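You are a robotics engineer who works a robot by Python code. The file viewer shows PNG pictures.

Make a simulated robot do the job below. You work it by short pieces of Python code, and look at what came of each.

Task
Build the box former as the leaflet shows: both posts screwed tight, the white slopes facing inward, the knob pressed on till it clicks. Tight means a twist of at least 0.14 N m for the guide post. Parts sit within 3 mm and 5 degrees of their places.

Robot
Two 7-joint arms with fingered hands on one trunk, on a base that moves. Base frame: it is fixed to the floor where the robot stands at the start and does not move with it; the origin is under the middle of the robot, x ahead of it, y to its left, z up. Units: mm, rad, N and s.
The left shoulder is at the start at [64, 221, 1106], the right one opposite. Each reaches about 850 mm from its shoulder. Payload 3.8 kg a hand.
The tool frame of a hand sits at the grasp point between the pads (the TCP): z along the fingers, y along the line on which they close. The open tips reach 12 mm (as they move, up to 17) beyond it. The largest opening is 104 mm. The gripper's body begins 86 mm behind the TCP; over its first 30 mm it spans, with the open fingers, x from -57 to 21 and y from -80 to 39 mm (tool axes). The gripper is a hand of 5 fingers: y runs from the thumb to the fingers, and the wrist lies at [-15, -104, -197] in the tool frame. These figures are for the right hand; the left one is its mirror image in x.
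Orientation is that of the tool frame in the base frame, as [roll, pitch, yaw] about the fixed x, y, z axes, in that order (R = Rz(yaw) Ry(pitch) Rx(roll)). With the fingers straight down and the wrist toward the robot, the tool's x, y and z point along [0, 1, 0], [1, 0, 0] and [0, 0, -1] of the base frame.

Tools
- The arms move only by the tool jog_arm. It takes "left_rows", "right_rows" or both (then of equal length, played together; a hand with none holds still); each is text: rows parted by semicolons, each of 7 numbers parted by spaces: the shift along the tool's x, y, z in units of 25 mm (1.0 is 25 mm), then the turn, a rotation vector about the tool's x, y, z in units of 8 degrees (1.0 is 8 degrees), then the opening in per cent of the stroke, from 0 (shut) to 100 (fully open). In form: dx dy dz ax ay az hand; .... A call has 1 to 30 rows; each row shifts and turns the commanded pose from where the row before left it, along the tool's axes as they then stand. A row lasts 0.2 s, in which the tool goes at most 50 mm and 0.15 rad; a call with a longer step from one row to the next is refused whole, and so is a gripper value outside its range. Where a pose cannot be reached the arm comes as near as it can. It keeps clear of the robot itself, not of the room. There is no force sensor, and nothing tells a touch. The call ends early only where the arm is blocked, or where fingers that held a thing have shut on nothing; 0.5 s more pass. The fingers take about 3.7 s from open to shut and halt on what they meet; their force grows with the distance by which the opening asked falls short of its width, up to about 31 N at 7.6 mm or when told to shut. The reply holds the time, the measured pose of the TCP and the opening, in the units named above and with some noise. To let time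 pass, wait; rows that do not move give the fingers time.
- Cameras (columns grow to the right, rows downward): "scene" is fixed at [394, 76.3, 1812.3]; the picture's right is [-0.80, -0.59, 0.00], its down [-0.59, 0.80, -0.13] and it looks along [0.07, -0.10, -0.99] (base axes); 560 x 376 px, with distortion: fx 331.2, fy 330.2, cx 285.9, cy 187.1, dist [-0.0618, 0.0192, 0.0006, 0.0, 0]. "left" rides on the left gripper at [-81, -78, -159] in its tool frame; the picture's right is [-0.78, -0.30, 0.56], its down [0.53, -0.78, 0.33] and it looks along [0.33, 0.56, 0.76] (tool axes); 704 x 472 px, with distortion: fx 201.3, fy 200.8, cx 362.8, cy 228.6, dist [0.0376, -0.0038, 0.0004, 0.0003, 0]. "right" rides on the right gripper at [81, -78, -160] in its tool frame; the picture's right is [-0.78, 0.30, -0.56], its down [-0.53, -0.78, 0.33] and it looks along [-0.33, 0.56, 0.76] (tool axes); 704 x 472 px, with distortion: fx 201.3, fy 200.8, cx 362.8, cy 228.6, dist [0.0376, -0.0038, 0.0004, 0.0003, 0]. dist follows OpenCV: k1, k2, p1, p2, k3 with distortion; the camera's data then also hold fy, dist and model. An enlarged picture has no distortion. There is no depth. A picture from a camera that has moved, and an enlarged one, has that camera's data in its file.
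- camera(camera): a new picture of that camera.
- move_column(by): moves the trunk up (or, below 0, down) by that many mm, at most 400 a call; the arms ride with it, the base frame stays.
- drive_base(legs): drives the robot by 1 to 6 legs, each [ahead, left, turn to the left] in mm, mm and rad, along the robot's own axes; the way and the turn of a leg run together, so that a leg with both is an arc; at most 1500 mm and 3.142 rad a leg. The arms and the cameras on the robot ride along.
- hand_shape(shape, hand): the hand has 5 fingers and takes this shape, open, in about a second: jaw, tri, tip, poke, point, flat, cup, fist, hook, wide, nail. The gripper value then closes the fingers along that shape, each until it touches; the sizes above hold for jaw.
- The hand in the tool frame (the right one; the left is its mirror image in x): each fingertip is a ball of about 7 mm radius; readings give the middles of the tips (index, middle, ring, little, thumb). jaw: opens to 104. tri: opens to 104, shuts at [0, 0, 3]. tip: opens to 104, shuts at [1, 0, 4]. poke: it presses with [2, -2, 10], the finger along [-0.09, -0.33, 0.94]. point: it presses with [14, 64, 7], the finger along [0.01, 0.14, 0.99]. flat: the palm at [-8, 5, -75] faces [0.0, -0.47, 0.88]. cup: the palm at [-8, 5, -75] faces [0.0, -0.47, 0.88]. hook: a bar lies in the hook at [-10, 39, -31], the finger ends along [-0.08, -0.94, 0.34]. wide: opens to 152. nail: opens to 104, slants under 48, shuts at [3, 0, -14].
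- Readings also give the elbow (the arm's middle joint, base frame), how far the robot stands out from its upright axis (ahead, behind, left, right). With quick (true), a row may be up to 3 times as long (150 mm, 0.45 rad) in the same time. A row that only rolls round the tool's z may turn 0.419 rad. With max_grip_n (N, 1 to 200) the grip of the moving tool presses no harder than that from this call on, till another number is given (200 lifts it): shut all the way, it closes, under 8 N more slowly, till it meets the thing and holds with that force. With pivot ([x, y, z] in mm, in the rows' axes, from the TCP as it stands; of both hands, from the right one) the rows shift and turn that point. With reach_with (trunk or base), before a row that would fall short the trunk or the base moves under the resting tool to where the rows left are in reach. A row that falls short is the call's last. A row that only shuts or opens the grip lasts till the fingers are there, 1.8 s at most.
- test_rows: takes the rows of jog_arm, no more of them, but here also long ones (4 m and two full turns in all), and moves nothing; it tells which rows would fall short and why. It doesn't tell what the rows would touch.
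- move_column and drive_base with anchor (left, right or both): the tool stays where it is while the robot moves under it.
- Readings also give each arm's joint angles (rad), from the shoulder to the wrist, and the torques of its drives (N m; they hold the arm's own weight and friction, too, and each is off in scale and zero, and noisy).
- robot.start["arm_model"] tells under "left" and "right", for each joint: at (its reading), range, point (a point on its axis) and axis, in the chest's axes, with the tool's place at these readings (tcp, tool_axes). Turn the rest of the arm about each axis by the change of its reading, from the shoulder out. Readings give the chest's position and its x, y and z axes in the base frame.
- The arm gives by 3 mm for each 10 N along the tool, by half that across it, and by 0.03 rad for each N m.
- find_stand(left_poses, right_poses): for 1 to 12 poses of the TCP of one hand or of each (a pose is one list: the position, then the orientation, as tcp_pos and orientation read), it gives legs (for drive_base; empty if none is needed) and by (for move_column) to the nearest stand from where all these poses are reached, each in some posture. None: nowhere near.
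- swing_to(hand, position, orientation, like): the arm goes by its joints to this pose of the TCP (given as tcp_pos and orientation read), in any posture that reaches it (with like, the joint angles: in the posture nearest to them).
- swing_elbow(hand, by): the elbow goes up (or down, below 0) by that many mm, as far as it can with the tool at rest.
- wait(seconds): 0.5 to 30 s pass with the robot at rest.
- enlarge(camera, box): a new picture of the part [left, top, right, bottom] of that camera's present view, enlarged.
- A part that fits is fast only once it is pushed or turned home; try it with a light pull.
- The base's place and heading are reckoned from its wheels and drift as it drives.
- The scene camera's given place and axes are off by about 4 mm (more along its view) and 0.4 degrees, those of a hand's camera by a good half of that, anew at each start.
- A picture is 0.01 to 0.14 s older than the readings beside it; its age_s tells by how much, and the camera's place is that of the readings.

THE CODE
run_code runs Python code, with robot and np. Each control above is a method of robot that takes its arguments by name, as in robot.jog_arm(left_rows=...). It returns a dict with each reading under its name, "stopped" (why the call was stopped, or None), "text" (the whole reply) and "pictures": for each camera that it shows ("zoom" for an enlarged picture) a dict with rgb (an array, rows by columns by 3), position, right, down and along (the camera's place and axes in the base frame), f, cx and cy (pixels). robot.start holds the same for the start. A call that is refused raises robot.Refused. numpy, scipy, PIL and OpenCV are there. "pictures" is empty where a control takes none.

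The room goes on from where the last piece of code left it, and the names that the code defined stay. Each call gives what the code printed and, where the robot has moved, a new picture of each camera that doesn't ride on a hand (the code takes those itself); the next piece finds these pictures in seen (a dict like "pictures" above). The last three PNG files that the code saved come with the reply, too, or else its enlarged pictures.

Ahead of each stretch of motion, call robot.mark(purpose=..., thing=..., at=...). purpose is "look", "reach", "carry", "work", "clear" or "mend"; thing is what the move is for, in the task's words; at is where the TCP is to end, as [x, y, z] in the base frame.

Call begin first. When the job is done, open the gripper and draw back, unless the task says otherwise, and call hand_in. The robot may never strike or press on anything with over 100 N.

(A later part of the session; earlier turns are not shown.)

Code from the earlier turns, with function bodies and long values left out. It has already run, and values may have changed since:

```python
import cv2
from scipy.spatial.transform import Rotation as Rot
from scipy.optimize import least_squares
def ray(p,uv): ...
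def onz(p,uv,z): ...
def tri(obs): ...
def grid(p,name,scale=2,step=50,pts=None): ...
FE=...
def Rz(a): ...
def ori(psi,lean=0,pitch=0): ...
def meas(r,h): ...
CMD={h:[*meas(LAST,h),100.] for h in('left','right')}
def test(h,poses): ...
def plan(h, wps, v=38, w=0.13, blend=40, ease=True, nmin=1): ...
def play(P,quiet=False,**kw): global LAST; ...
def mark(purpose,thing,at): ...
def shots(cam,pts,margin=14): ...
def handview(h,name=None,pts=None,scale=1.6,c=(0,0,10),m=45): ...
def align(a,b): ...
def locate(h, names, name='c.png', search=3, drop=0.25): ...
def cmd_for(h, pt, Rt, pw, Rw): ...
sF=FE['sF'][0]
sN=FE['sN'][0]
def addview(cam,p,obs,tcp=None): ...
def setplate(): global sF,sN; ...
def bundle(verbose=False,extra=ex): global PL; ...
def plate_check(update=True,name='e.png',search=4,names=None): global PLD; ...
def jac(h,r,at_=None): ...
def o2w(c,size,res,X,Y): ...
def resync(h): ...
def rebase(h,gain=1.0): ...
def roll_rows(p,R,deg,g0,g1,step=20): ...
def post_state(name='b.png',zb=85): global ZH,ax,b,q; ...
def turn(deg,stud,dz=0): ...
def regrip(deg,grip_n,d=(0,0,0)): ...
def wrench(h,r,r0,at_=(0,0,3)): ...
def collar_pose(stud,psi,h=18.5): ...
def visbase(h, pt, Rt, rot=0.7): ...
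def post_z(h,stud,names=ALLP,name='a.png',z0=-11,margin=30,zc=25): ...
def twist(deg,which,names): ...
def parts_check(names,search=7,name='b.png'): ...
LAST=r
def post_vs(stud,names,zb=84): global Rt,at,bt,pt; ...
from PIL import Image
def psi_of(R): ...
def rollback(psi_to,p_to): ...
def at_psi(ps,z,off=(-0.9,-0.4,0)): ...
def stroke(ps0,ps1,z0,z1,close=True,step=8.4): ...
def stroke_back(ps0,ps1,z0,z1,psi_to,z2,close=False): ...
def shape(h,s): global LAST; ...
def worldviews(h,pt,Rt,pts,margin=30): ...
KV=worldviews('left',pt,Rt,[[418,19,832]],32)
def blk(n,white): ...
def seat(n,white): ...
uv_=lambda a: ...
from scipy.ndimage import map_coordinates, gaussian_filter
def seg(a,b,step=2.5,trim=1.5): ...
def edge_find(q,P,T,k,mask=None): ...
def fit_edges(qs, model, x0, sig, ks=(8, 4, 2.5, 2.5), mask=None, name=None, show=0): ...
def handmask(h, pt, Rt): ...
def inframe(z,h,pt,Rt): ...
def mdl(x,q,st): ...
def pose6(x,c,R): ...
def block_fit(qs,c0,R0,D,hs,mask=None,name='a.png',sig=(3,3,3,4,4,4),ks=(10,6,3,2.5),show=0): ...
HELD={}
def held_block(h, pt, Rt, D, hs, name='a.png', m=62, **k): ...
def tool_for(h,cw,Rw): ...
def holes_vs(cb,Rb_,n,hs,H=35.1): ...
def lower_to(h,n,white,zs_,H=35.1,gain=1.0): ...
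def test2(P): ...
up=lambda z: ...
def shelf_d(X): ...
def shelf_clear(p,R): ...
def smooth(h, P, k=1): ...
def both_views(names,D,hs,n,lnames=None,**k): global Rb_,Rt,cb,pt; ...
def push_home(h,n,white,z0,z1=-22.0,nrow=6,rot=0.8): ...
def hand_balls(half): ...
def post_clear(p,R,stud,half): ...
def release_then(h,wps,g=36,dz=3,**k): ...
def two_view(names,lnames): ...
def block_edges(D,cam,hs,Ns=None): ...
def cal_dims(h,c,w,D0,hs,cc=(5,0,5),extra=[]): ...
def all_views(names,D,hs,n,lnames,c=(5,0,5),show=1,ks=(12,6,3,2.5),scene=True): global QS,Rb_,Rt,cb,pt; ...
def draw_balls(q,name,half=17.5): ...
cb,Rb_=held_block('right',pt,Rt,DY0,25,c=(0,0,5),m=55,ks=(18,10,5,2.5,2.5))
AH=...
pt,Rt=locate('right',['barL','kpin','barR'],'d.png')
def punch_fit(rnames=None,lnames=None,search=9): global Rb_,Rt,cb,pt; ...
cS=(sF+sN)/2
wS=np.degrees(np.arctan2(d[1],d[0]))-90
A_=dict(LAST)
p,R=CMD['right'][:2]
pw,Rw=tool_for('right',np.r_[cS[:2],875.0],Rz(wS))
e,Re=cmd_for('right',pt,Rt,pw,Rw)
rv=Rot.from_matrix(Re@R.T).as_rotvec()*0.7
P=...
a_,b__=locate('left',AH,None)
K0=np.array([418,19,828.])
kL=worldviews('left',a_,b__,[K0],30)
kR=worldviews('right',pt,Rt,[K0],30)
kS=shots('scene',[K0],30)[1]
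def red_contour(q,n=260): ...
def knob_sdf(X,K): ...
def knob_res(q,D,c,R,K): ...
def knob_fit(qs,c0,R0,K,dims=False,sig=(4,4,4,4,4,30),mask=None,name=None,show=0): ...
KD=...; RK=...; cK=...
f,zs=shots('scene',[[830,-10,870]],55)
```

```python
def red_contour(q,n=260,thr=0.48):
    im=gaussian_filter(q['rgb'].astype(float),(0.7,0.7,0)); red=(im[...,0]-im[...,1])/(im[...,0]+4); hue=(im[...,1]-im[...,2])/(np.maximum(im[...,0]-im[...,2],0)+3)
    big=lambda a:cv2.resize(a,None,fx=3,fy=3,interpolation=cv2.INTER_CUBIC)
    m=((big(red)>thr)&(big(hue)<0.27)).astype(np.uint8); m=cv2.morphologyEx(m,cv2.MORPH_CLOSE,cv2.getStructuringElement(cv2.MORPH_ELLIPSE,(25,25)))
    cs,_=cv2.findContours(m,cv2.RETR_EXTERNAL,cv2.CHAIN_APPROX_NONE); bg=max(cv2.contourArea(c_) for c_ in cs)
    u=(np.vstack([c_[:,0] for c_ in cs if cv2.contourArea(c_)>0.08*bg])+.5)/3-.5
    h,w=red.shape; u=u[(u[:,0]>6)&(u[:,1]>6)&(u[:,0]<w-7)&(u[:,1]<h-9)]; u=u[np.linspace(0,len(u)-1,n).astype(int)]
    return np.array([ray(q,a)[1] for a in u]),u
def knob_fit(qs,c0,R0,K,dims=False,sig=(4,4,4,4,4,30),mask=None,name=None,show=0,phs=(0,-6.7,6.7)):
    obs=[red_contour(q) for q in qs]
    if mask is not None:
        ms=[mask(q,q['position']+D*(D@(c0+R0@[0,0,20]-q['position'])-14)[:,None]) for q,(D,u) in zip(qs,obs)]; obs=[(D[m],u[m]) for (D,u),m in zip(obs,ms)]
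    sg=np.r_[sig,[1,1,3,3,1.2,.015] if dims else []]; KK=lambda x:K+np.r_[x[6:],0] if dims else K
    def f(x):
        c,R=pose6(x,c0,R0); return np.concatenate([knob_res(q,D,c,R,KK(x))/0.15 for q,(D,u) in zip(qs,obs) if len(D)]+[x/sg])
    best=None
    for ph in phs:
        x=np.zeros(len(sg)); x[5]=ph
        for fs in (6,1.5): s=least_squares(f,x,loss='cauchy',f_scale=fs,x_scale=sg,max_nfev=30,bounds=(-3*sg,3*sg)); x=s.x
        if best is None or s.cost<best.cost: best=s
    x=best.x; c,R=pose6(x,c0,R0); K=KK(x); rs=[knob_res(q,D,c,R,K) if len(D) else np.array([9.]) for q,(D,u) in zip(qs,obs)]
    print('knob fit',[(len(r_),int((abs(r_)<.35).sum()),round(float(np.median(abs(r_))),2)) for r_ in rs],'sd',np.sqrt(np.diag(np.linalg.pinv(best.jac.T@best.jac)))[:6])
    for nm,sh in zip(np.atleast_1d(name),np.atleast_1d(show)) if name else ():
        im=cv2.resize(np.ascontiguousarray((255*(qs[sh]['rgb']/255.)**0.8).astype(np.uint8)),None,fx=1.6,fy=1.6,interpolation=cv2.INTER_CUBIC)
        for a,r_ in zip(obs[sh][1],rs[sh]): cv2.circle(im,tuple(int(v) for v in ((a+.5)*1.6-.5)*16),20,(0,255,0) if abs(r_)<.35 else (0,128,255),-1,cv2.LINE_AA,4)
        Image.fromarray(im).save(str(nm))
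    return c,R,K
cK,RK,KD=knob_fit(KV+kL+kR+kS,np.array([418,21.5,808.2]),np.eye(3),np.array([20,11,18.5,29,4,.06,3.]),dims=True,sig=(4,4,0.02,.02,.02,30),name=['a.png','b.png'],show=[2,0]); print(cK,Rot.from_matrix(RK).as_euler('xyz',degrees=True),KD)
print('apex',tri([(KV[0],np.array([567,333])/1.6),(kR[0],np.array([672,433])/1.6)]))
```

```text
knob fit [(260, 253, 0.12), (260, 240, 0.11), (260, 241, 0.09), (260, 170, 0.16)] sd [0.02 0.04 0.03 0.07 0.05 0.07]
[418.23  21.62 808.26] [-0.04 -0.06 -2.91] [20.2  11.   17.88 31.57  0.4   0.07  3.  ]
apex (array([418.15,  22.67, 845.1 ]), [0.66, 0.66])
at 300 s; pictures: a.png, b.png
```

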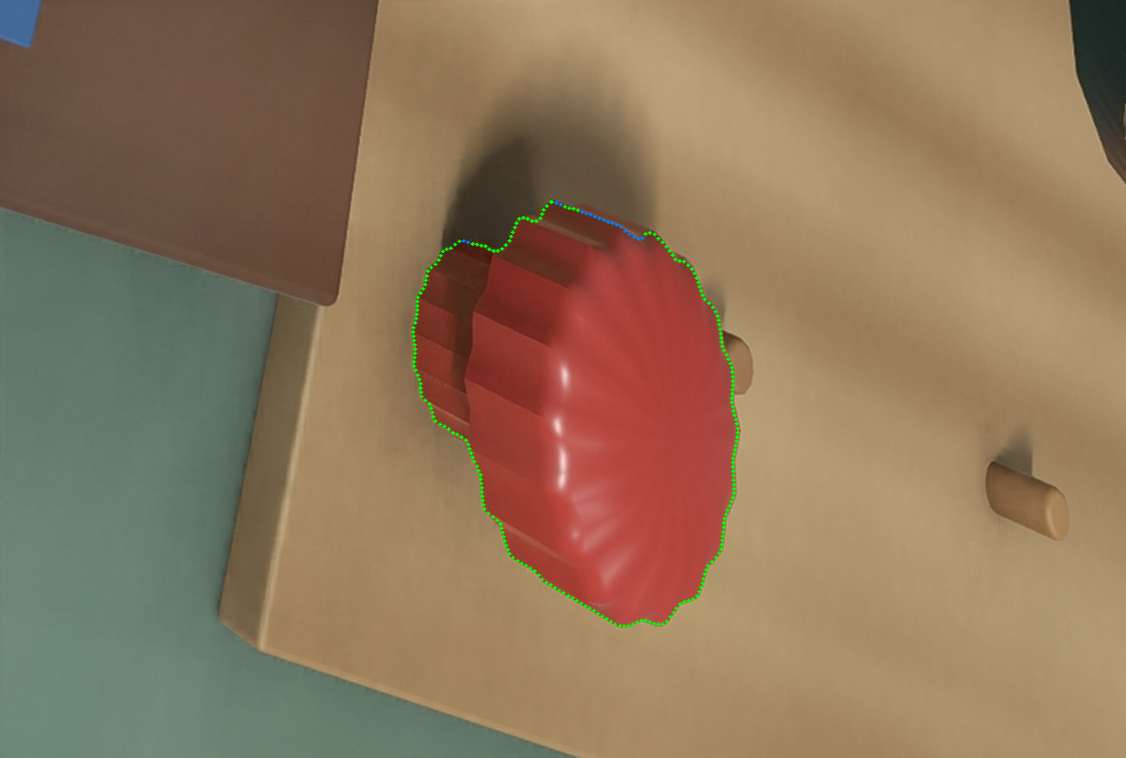

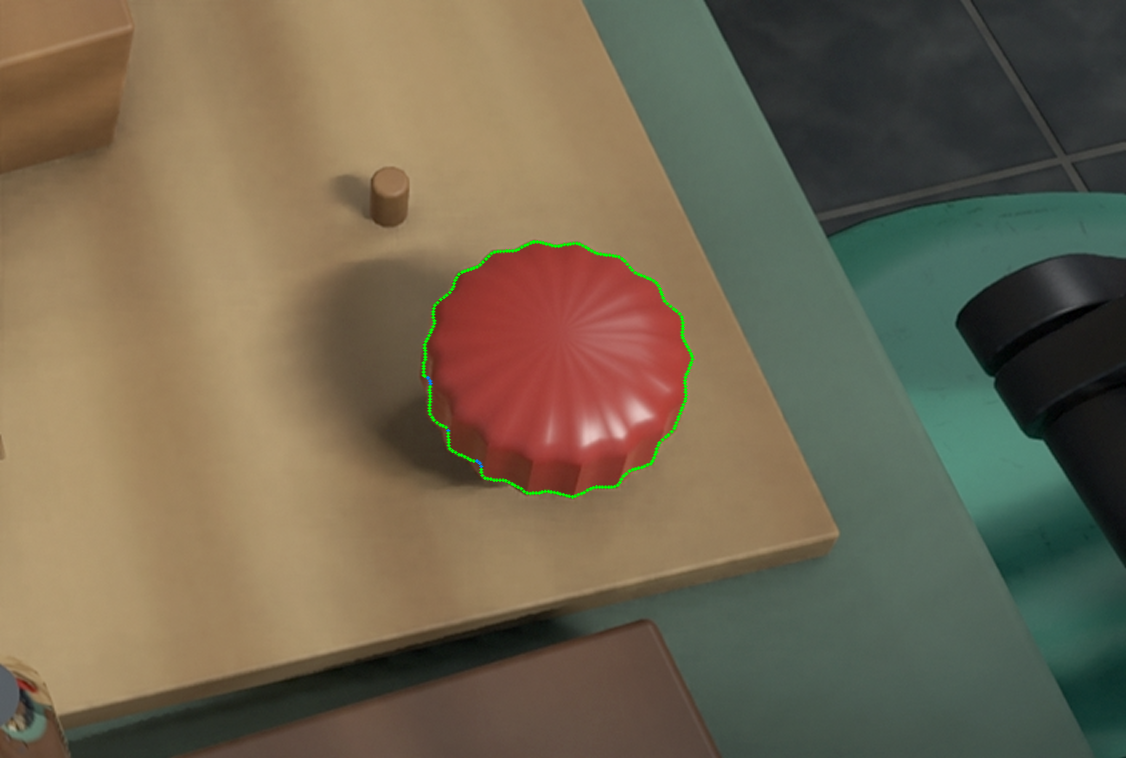

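```python
RKg=ori(0); gK=cK+up(30)+[-0.7,0,0]
p,R=CMD['right'][:2]
P=release_then('right',[(p+up(85),R,52),([440,75,960],RKg,56),(gK+up(80),RKg,56),(gK+up(30),RKg,56)],g=44,v=28,blend=35)
print(len(P),test('right',P+[(gK,RKg,52)])[:40],min(post_clear(q[0],q[1],sN,36) for q in P)); print([q[0].round(0).tolist() for q in P])
if 'every row' in test('right',P+[(gK,RKg,52)]):
    mark('reach','knob',gK); r=play({'right':P})
    parts_check(AH,3,'c.png'); FE['kpin']=(np.r_[cS[:2]+[.5,0],913.6],FE['kpin'][1]); FE['tF']=(np.r_[sF[:2],922.75],4.0); FE['tN']=(np.r_[sN[:2],922.75],4.0)
    o=two_view(['kpin','tF','tN'],AH)
    pt,Rt=meas(LAST,'right'); q=inframe(handview('right',None,c=(0,0,35),m=35),'right',pt,Rt)
    c2,R2_,_=knob_fit([q],cK,RK,KD,sig=(3,3,1,.2,.2,2),mask=handmask('right',pt,Rt),name='a.png',phs=(0,)); print('knob seen at',c2-cK); pt=pt-(c2-cK); print('tcp',pt,'want',gK+up(30))
```

```text
19 every row is in reach
right fingertips a 33.4
[[516.0, 216.0, 887.0], [516.0, 216.0, 890.0], [516.0, 216.0, 898.0], [516.0, 216.0, 916.0], [515.0, 214.0, 937.0], [512.0, 208.0, 955.0], [504.0, 194.0, 964.0], [493.0, 174.0, 966.0], [481.0, 151.0, 965.0], [469.0, 128.0, 964.0], [457.0, 106.0, 961.0], [445.0, 84.0, 956.0], [435.0, 63.0, 947.0], [427.0, 44.0, 934.0], [421.0, 30.0, 916.0], [418.0, 23.0, 896.0], [418.0, 22.0, 879.0], [418.0, 22.0, 871.0], [418.0, 22.0, 868.0]]
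right t 304.8 stop None pos [419.4  20.1 870. ] err [ 1.87 -1.52  1.74] rot err mrad [-4.   2.6 -1.8] w 57.1
   q [1.744, 0.445, -1.67, 2.182, 0.862, -1.613, 1.754] tau [11.92, -0.4, 7.46, 0.38, -0.75, -0.15, -0.03] elbow [338.0, -317.8, 1095.5] chest [25.3, -0.2, 1110.8]
   tips [[8.3, 36.3, 3.8], [-9.6, 36.2, 4.1], [-24.3, -8.7, -54.8], [-35.9, -7.6, -62.3], [-0.2, -36.9, 3.1]]
B1a [587.88 177.21 857.38] moved [-0.1  -0.02  0.  ]
B1b [587.4  257.08 857.34] moved [0.01 0.01 0.  ]
B2a [446.72 176.61 857.37] moved [-0.01 -0.03  0.  ]
B2b [446.36 256.59 857.37] moved [ 0.03 -0.15  0.  ]
Y2a [492.93 125.66 857.37] moved [ 0.01 -0.01  0.  ]
Y1a [490.87 306.91 857.37] moved [ 0.01 -0.    0.  ]
Y1b [540.82 307.31 857.37] moved [ 0.04 -0.01  0.  ]
used ['B1a', 'B1b', 'B2a', 'B2b', 'Y2a', 'Y1a'] res [0.03 0.05 0.1  0.07 0.1  0.05] shift vs reading [-1.33  1.29  0.19  0.96 -1.54  0.44]
visual tcp [ 450.11  471.61 1000.22] vs cmd [0.11 1.61 0.22] [-0.29 -2.39 -1.86]
kpin [517.21 216.98 913.6 ] [0.04, 0.04]
knob fit [(260, 249, 0.06)] sd [0.06 0.07 0.14 0.08 0.08 0.11]
knob seen at [ 1.82 -1.97 -0.6 ]
tcp [417.58  22.07 870.6 ] want [417.53  21.62 868.26]
at 305 s; pictures: scene, c.png, e.png, a.png
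```

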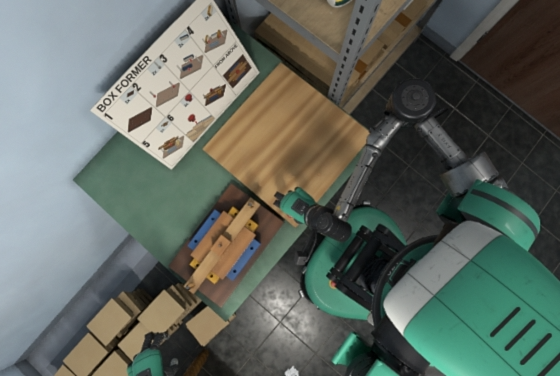

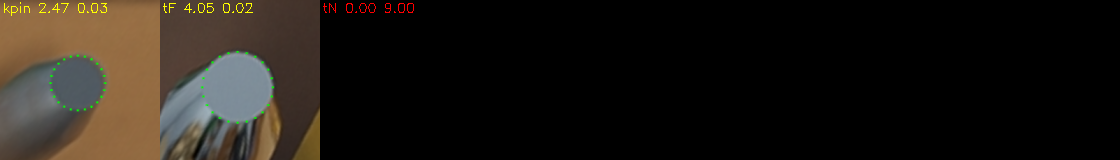

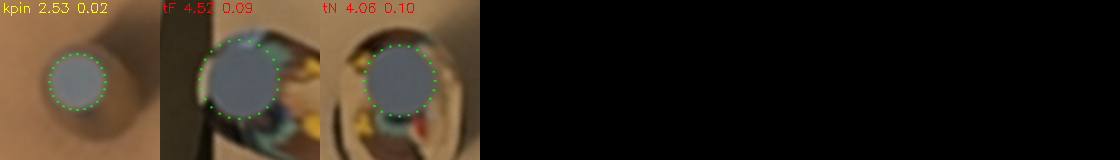

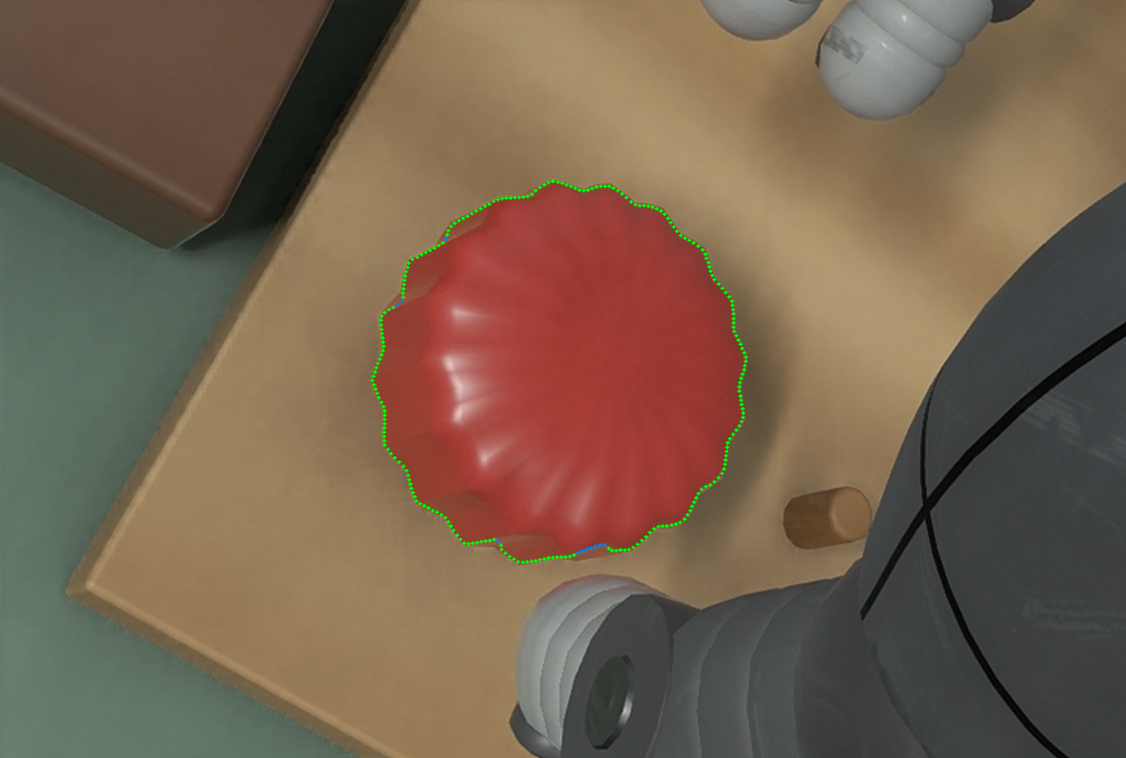

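```python
FE['kpin']=(o['kpin'],FE['kpin'][1]); KP=o['kpin'].copy()
e=CMD['right'][0]+(gK-pt); r=play({'right':plan('right',[(e,RKg,50)],v=9)})
pt,Rt=meas(LAST,'right'); pt=pt+[-1.5,1.5,0]; q=inframe(handview('right',None,c=(0,0,8),m=35),'right',pt,Rt)
c2,R2_,_=knob_fit([q],cK,RK,KD,sig=(3,3,1,.2,.2,2),mask=handmask('right',pt,Rt),name='a.png',phs=(0,)); pt=pt-(c2-cK); print('tcp',pt,'want',gK)
```

```text
right t 306.5 stop None pos [418.7  19.9 837.5] err [ 1.21 -1.26  1.58] rot err mrad [-4.    4.6  -1.81] w 52.6
   q [1.688, 0.442, -1.73, 2.166, 0.775, -1.58, 1.777] tau [11.83, 0.41, 7.26, 0.8, -0.85, -0.12, -0.03] elbow [339.0, -318.4, 1078.6] chest [25.3, -0.1, 1110.8]
   tips [[9.3, 32.6, 4.0], [-9.8, 33.9, 3.0], [-24.7, -7.2, -54.8], [-35.9, -7.6, -62.3], [-0.1, -34.4, 3.5]]
knob fit [(197, 190, 0.06)] sd [0.08 0.08 0.16 0.08 0.08 0.14]
tcp [417.17  21.56 838.14] want [417.53  21.62 838.26]
at 306 s; pictures: scene, a.png
```

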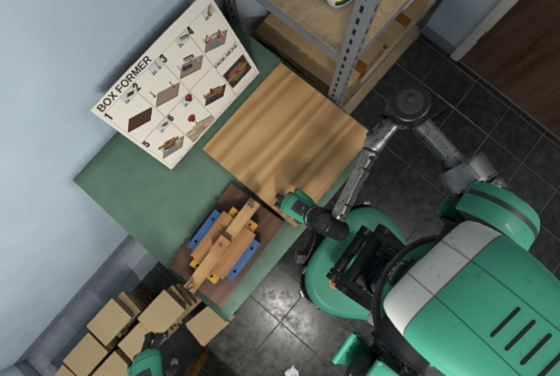

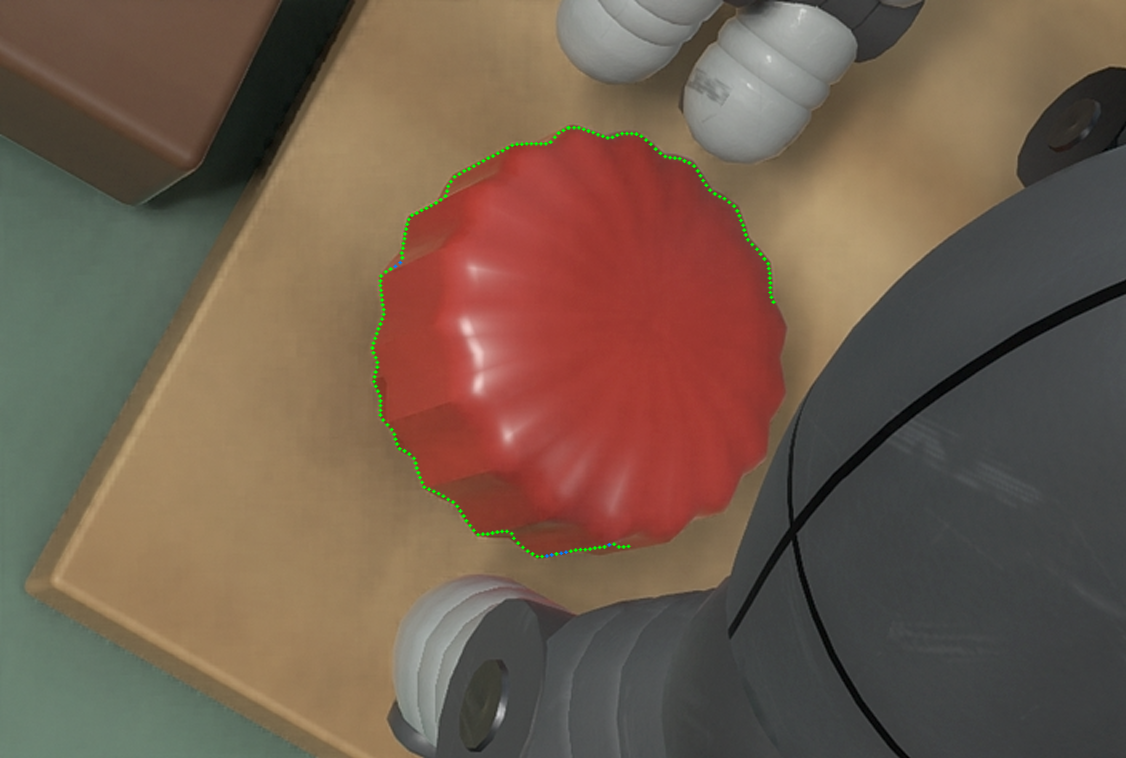

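```python
HELD['right']=(Rt.T@(cK-pt),Rt.T@RK)
e=CMD['right'][0]+[0.3,0,-0.6]; r=play({'right':[(e,RKg,46),(e,RKg,0)]},max_grip_n=200)
pt=pt+[0.3,0,-0.6]; q=inframe(handview('right',None,c=(0,0,8),m=35),'right',pt,Rt)
c2,R2_,_=knob_fit([q],cK,RK,KD,sig=(3,3,2,4,4,6),mask=handmask('right',pt,Rt),name='a.png',phs=(0,)); print('knob',c2-cK,Rot.from_matrix(R2_).as_euler('xyz',degrees=True))
HELD['right']=(Rt.T@(c2-pt),Rt.T@R2_); print(HELD['right'][0])
```

```text
right t 308.2 stop None pos [418.3  18.9 837.3] err [ 0.51 -2.26  1.98] rot err mrad [-4.   2.6 -1.8] w 34.2
   q [1.686, 0.442, -1.73, 2.162, 0.773, -1.578, 1.777] tau [12.25, -0.1, 7.38, 1.14, -0.79, -0.21, 0.01] elbow [339.0, -318.4, 1078.6] chest [25.3, -0.1, 1110.8]
   tips [[9.5, 24.0, 3.2], [-9.6, 24.6, 3.0], [-25.2, -6.5, -60.2], [-36.3, -7.6, -65.9], [0.2, -21.4, 2.8]]
knob fit [(155, 152, 0.07)] sd [0.11 0.1  0.21 0.09 0.1  0.17]
knob [ 2.15 -0.45  0.21] [-0.71  1.22 -4.46]
[-0.27  3.05 29.06]
at 308 s; pictures: scene, a.png
```

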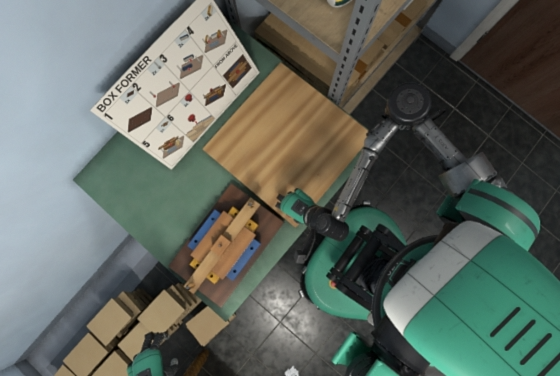

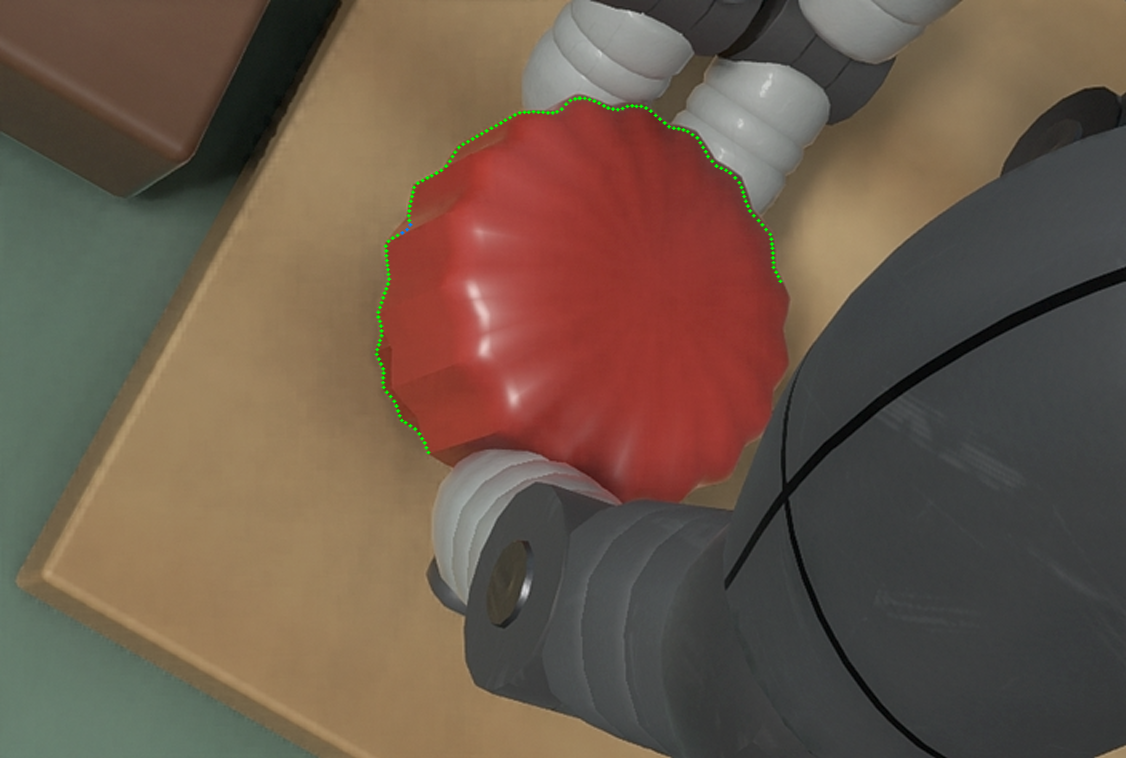

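```python
def knob_tool(bottom,Rnow):
    c0,R0=HELD['right']; R=align((Rnow@R0)[:,2],np.array([0,0,1.]))@Rnow; return bottom-R@c0,R
def knob_views(rn,ln,sig=(3,3,3,3,3,5),names=('a.png','b.png')):
    global pt,Rt,cb,Rb_,QS
    pt,Rt=locate('right',rn,None); c0,R0=HELD['right']; cw=pt+Rt@c0; a,b_=locate('left',ln,None)
    QS=[inframe(handview('right',None,c=(0,0,15),m=38),'right',pt,Rt)]+worldviews('left',a,b_,[cw+up(12)],30)
    cb,Rb_,_=knob_fit(QS,cw,Rt@R0,KD,sig=sig,mask=handmask('right',pt,Rt),name=list(names),show=[0,1],phs=(0,))
    HELD['right']=(Rt.T@(cb-pt),Rt.T@Rb_); print('in hand',HELD['right'][0],'moved',HELD['right'][0]-c0,np.degrees(Rot.from_matrix(HELD['right'][1]@R0.T).as_rotvec()))
    print('stem bottom vs pin top',cb-KP,'axis tilt',np.degrees(Rb_[:2,2]))
p,R=CMD['right'][:2]; pw,Rw=knob_tool(KP+up(10),R); pw=pw-[0.3,1.0,1.0]
P=smooth('right',plan('right',[(p+up(60),R,0),([440,105,975],R,0),(np.r_[pw[:2],978],Rw,0),(pw,Rw,0)],v=28,blend=35),k=2)
print(len(P),test('right',P)[:40],min(post_clear(q[0],q[1],sN,25) for q in P)); print([q[0].round(0).tolist() for q in P])
mark('carry','knob',pw-up(23)); r=play({'right':P})
knob_views(AH,AH)
```

```text
19 every row is in reach
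right fingertips a 44.0
[[418.0, 21.0, 836.0], [418.0, 21.0, 839.0], [418.0, 21.0, 849.0], [418.0, 23.0, 865.0], [420.0, 28.0, 885.0], [422.0, 38.0, 905.0], [426.0, 53.0, 924.0], [431.0, 71.0, 942.0], [438.0, 90.0, 956.0], [447.0, 110.0, 967.0], [458.0, 130.0, 973.0], [471.0, 152.0, 976.0], [485.0, 173.0, 977.0], [498.0, 192.0, 975.0], [507.0, 206.0, 970.0], [512.0, 214.0, 962.0], [513.0, 216.0, 955.0], [513.0, 216.0, 952.0], [513.0, 216.0, 952.0]]
right t 312.3 stop None pos [515.9 215.4 952.5] err [ 2.55 -0.66  0.9 ] rot err mrad [ 2.29  0.07 -0.86] w 29.2
   q [1.894, -0.237, -1.58, 1.213, 1.045, -1.496, 1.478] tau [14.19, 1.3, 7.03, -0.9, -0.88, 0.1, 0.05] elbow [336.9, -127.1, 1141.6] chest [25.3, 0.0, 1112.7]
   tips [[7.9, 22.7, 3.4], [-9.9, 22.5, 2.9], [-25.3, -3.7, -65.9], [-37.0, -5.0, -70.6], [-0.4, -22.9, 3.0]]
used ['B1b', 'B2a', 'B2b', 'Y2a', 'Y1a'] res [0.04 0.1  0.07 0.2  0.05] shift vs reading [-0.56  1.39 -0.01  0.01 -1.31 -0.39]
visual tcp [513.68 216.42 953.44] vs cmd [0.33 0.36 1.83] [ 2.62 -1.23 -1.08]
used ['B1a', 'B1b', 'B2a', 'B2b', 'Y2a', 'Y1a'] res [0.02 0.06 0.08 0.09 0.13 0.05] shift vs reading [-1.27  1.3   0.21  1.03 -1.14  0.27]
visual tcp [ 450.18  471.71 1000.25] vs cmd [0.18 1.71 0.25] [-0.26 -2.08 -2.01]
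knob fit [(151, 137, 0.11), (209, 178, 0.12)] sd [0.05 0.06 0.07 0.07 0.07 0.13]
in hand [-0.34  2.48 29.42] moved [-0.07 -0.57  0.35] [-0.67 -0.27  0.11]
stem bottom vs pin top [-0.49 -0.64 10.47] axis tilt [-0.74  0.12]
at 312 s; pictures: scene, a.png, b.png
```

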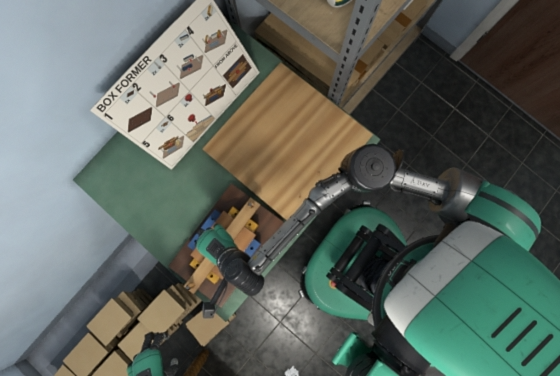

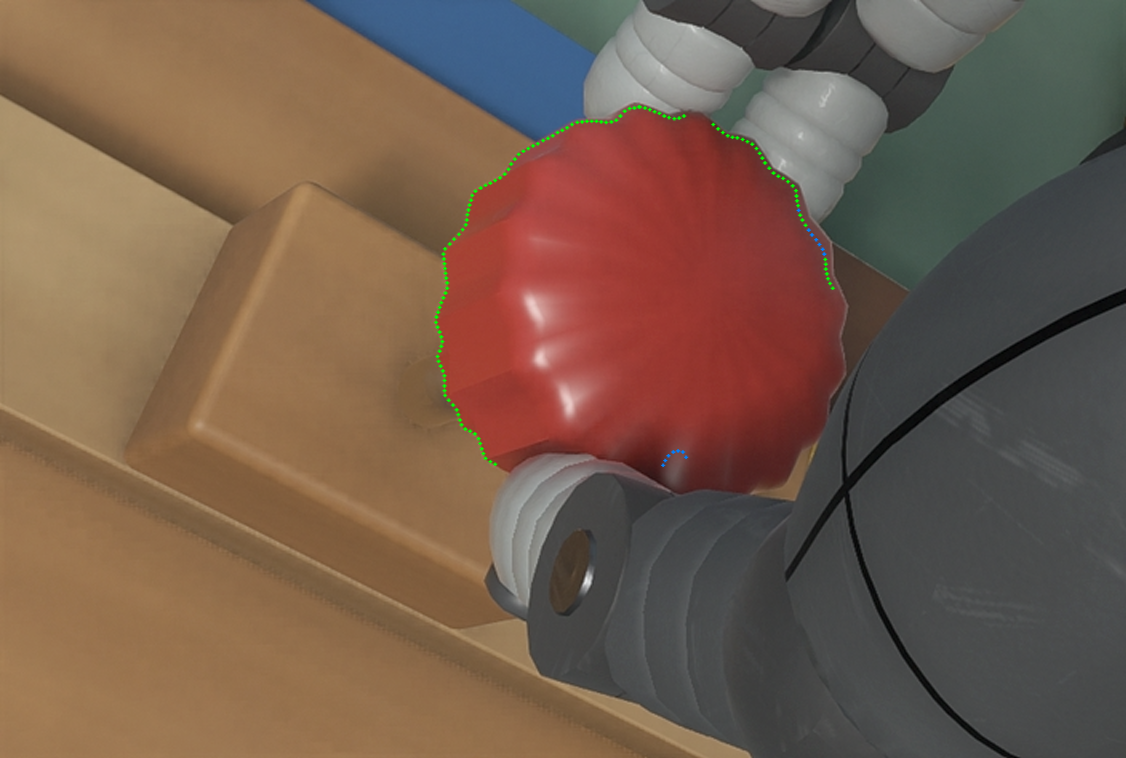

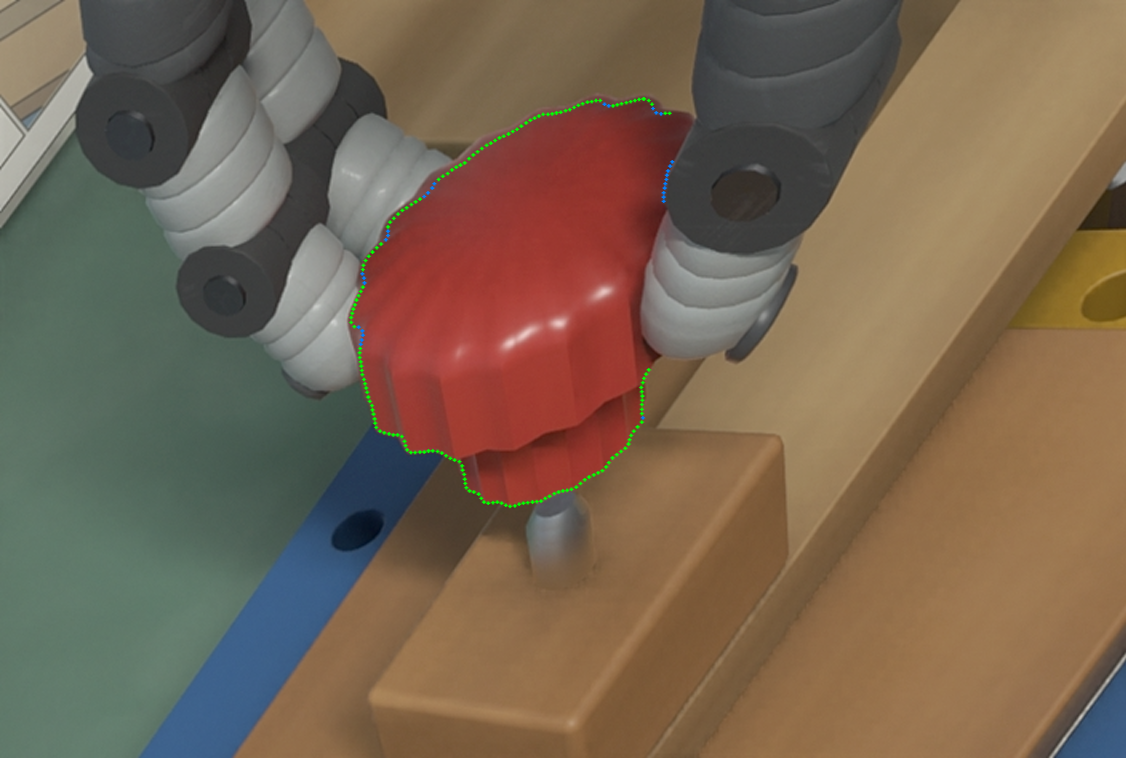

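```python
A_=dict(LAST); p,R=CMD['right'][:2]; d=np.array([1.0,0.9,0])
r=play({'right':[(p+d*min(1,z/5)-up(z),R,0) for z in (2,5,7.5,9.5,11.5,13.5,15.5)]})
knob_views(AH,AH); wrench('right',LAST,A_)
```

```text
right t 314.2 stop None pos [515.4 217.2 939.1] err [1.05 0.24 3.  ] rot err mrad [ 2.29  0.07 -0.86] w 29.2
   q [1.868, -0.244, -1.599, 1.206, 1.026, -1.48, 1.489] tau [14.21, 0.97, 6.92, -1.14, -0.99, 0.2, 0.06] elbow [339.8, -122.0, 1135.5] chest [25.2, 0.0, 1112.7]
   tips [[7.9, 22.7, 3.4], [-9.9, 22.5, 2.9], [-24.0, -3.9, -65.5], [-36.6, -4.9, -70.5], [-0.4, -22.9, 3.0]]
used ['B1b', 'B2a', 'Y2a', 'Y1a'] res [0.04 0.14 0.15 0.02] shift vs reading [-1.18  0.51  0.49 -0.2  -0.89 -0.05]
visual tcp [514.33 218.24 938.67] vs cmd [-0.02  1.28  2.56] [ 2.04 -0.78 -1.15]
used ['B1a', 'B1b', 'B2a', 'B2b', 'Y2a', 'Y1a'] res [0.05 0.09 0.1  0.08 0.12 0.04] shift vs reading [-1.25  1.28  0.31  1.18 -0.81  0.39]
visual tcp [ 450.12  471.6  1000.37] vs cmd [0.12 1.6  0.37] [-0.03 -1.83 -1.98]
knob fit [(148, 132, 0.1), (205, 175, 0.12)] sd [0.05 0.03 0.05 0.07 0.06 0.14]
in hand [-0.9   2.48 29.67] moved [-0.56  0.    0.26] [ 0.35 -0.48 -0.28]
stem bottom vs pin top [ 0.15  0.62 -4.56] axis tilt [-0.37  0.64]
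on hand, tool axes: F [-2.55 -1.43 -0.37] M [-0.12  0.43 -0.2 ] | 4-dof F [-0.56 -0.72 -0.4 ] Mz(world) -0.019 res [ 0.07 -0.37 -0.05 -0.11 -0.02 -0.03 -0.  ]
at 314 s; pictures: scene, a.png, b.png
```

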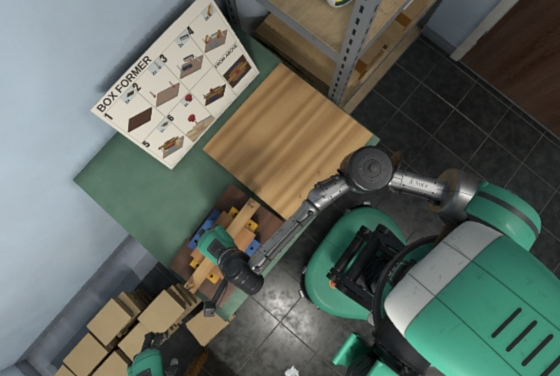

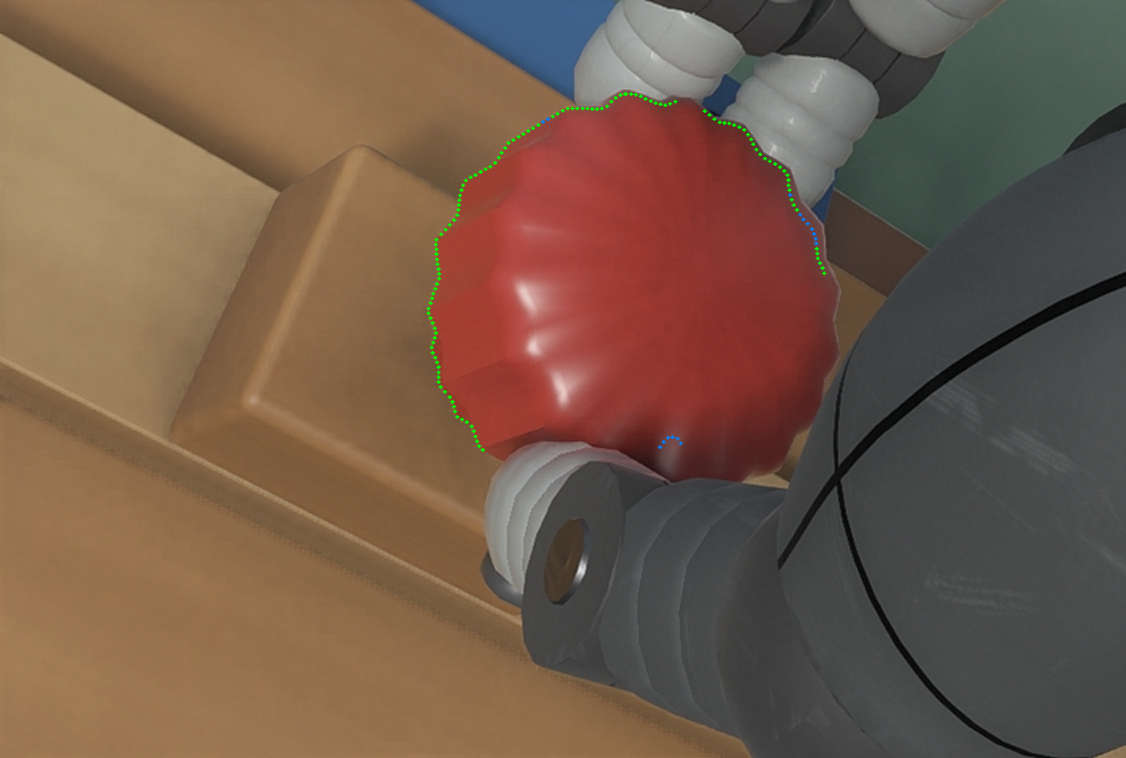

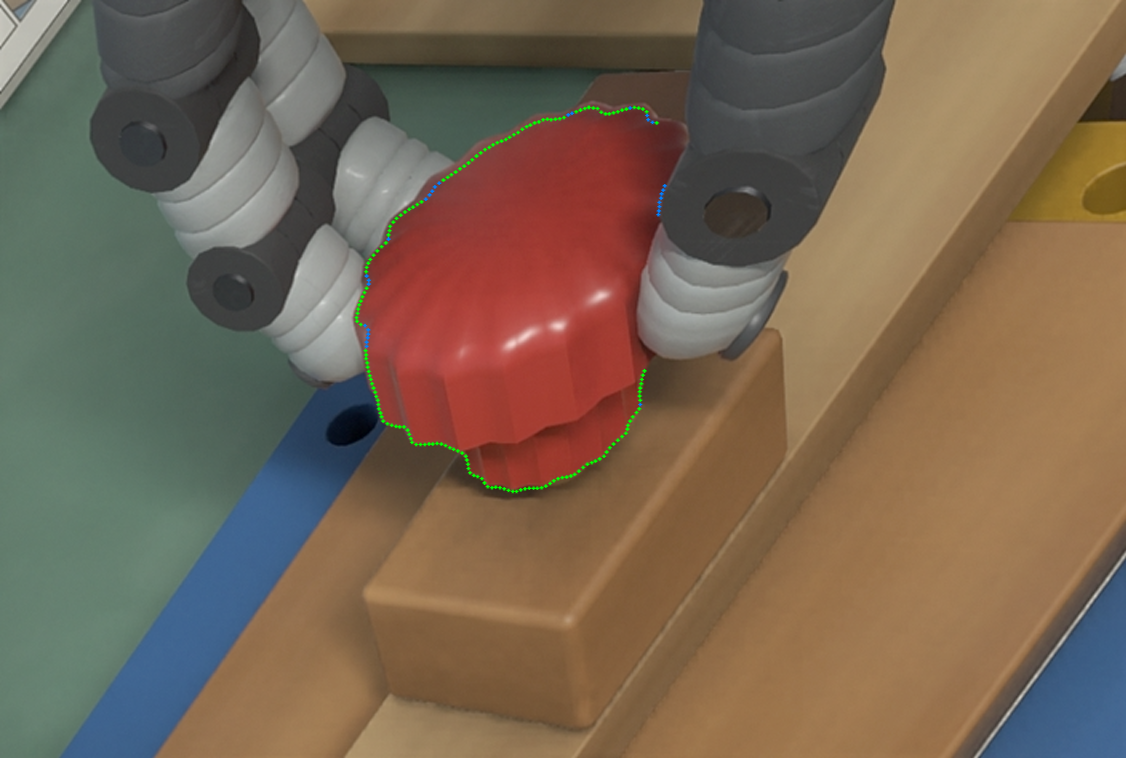

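```python
A_=dict(LAST); p,R=CMD['right'][:2]; d=np.array([0,-0.5,0]); pK=p.copy()
mark('work','knob',p-up(9.4)); r=play({'right':[(p+d*min(1,z/5)-up(z),R,0) for z in (2,4.5,7,9.5,12,14,16,17.5)]})
knob_views(AH,AH); wrench('right',LAST,A_)
```

```text
right t 316.1 stop None pos [514.4 217.1 929.5] err [ 0.05  0.64 10.9 ] rot err mrad [ 5.29 -5.93 -1.91] w 28.7
   q [1.845, -0.241, -1.607, 1.211, 1.005, -1.468, 1.501] tau [6.52, 0.95, 1.18, -0.17, 0.92, -0.37, -0.24] elbow [338.4, -122.8, 1129.7] chest [22.1, -1.1, 1114.2]
   tips [[7.9, 22.7, 3.4], [-9.9, 22.5, 2.9], [-24.0, -3.9, -65.5], [-36.6, -4.9, -70.5], [-1.2, -22.8, 2.6]]
used ['B1b', 'B2a', 'Y2a', 'Y1a'] res [0.03 0.13 0.12 0.04] shift vs reading [ 0.24  1.11 -0.27  0.04 -1.5   0.76]
visual tcp [514.   217.76 929.63] vs cmd [-0.35  1.3  11.03] [ 7.67 -5.77 -2.12]
used ['B1a', 'B1b', 'B2a', 'B2b', 'Y2a', 'Y1a'] res [0.05 0.1  0.08 0.07 0.1  0.04] shift vs reading [-1.5   0.94  0.05  0.62 -1.15 -0.39]
visual tcp [ 448.47  471.04 1001.27] vs cmd [-1.53  1.04  1.27] [ 1.1  -3.04 -1.7 ]
knob fit [(145, 127, 0.09), (198, 158, 0.14)] sd [0.06 0.06 0.09 0.07 0.07 0.14]
in hand [-1.07  2.38 28.54] moved [-0.17 -0.1  -1.13] [ 0.49 -0.06 -0.38]
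stem bottom vs pin top [ -0.16   0.11 -12.46] axis tilt [-0.18  0.38]
on hand, tool axes: F [  4.23   2.16 -17.22] M [ 0.27 -0.58  0.38] | 4-dof F [  1.51   0.93 -17.14] Mz(world) -0.101 res [ 0.19  0.39 -0.1   0.23  0.02  0.05  0.  ]
at 316 s; pictures: scene, a.png, b.png
```

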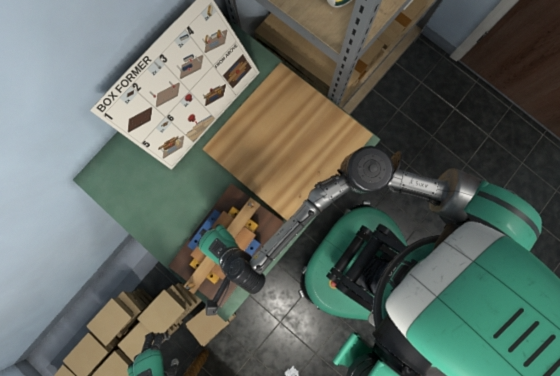

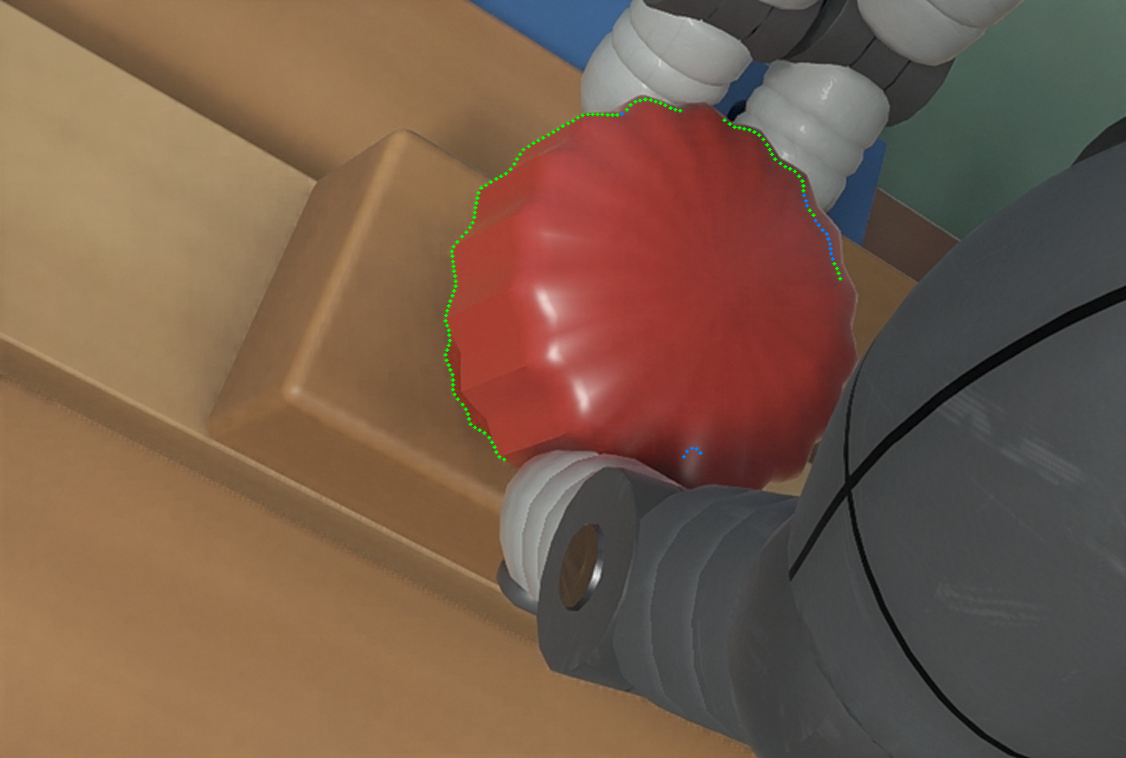

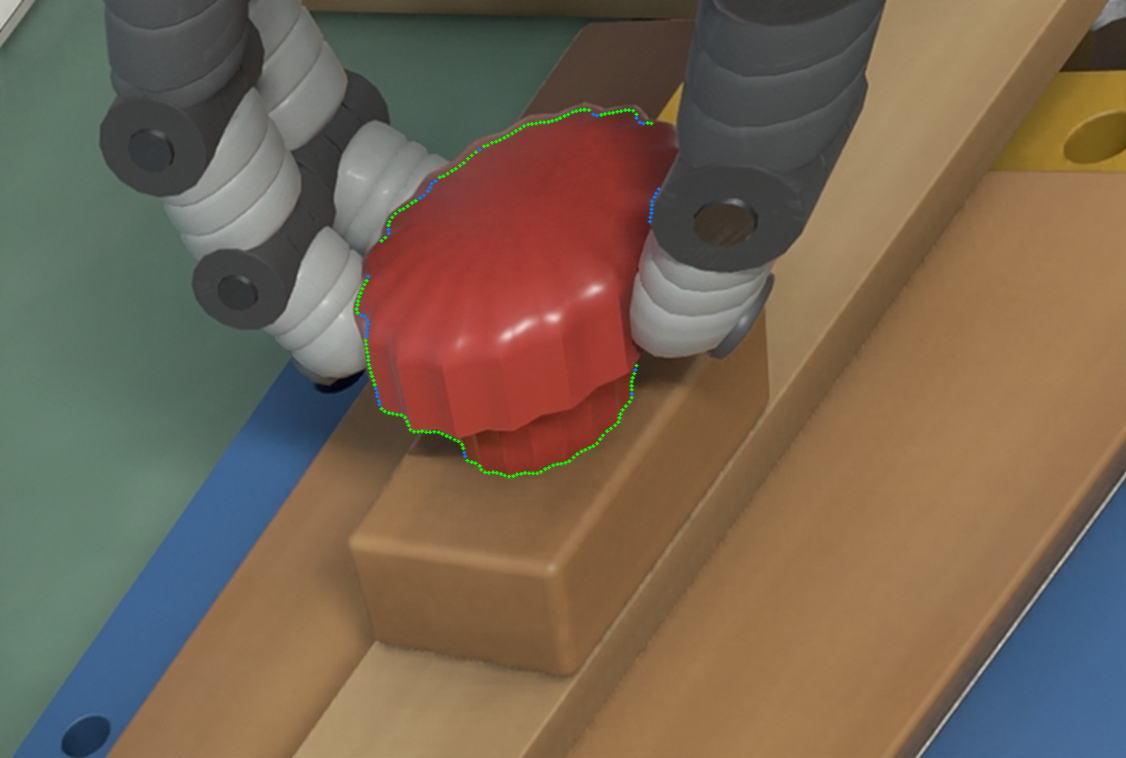

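```python
for nm,u1,u2 in (('top near',(292,391),(551,570)),('top far',(401,132),(352,541)),('bottom near',(210,432),(568,675))):
    print(nm,tri([(QS[0],np.array(u1)/1.6),(QS[1],np.array(u2)/1.6)]))
# far top edges are silhouettes: where do they lie for a given height?
for z in (899.4,900.4,901.4): print(z,'far long edge x (right cam)',onz(QS[0],np.array([450,153])/1.6,z)[0]-KP[0],'(left cam)',onz(QS[1],np.array([380,490])/1.6,z)[0]-KP[0])
print('near long bottom edge',onz(QS[0],np.array([400,550])/1.6,877.4)[0]-KP[0],onz(QS[1],np.array([680,527])/1.6,877.4)[0]-KP[0])
a_,b__=locate('left',AH,None); qz=worldviews('left',a_,b__,[KP-up(10)],14)[0]; grid(qz,'a.png',1.6,pts=np.array([KP+uv_(a)*11-up(dz) for dz in (14.2,) for a in range(60,200,10)]))
```

```text
top near (array([501.51, 240.52, 899.81]), [0.01, 0.01])
top far (array([533.04, 241.07, 900.09]), [0.18, 0.18])
bottom near (array([501.55, 240.47, 877.09]), [0.21, 0.21])
899.4 far long edge x (right cam) 17.30321366521764 (left cam) 17.4224081192541
900.4 far long edge x (right cam) 16.76093996229099 (left cam) 16.706301187822305
901.4 far long edge x (right cam) 16.218666259364454 (left cam) 15.99019425639051
near long bottom edge -17.921178011735492 -16.231248204403414
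used ['B1a', 'B1b', 'B2a', 'B2b', 'Y2a', 'Y1a'] res [0.04 0.09 0.07 0.07 0.09 0.04] shift vs reading [-1.54  0.94  0.04  0.59 -1.39 -0.35]
visual tcp [ 448.43  471.04 1001.26] vs cmd [-1.57  1.04  1.26] [ 1.07 -3.28 -1.66]
at 316 s; pictures: a.png
```

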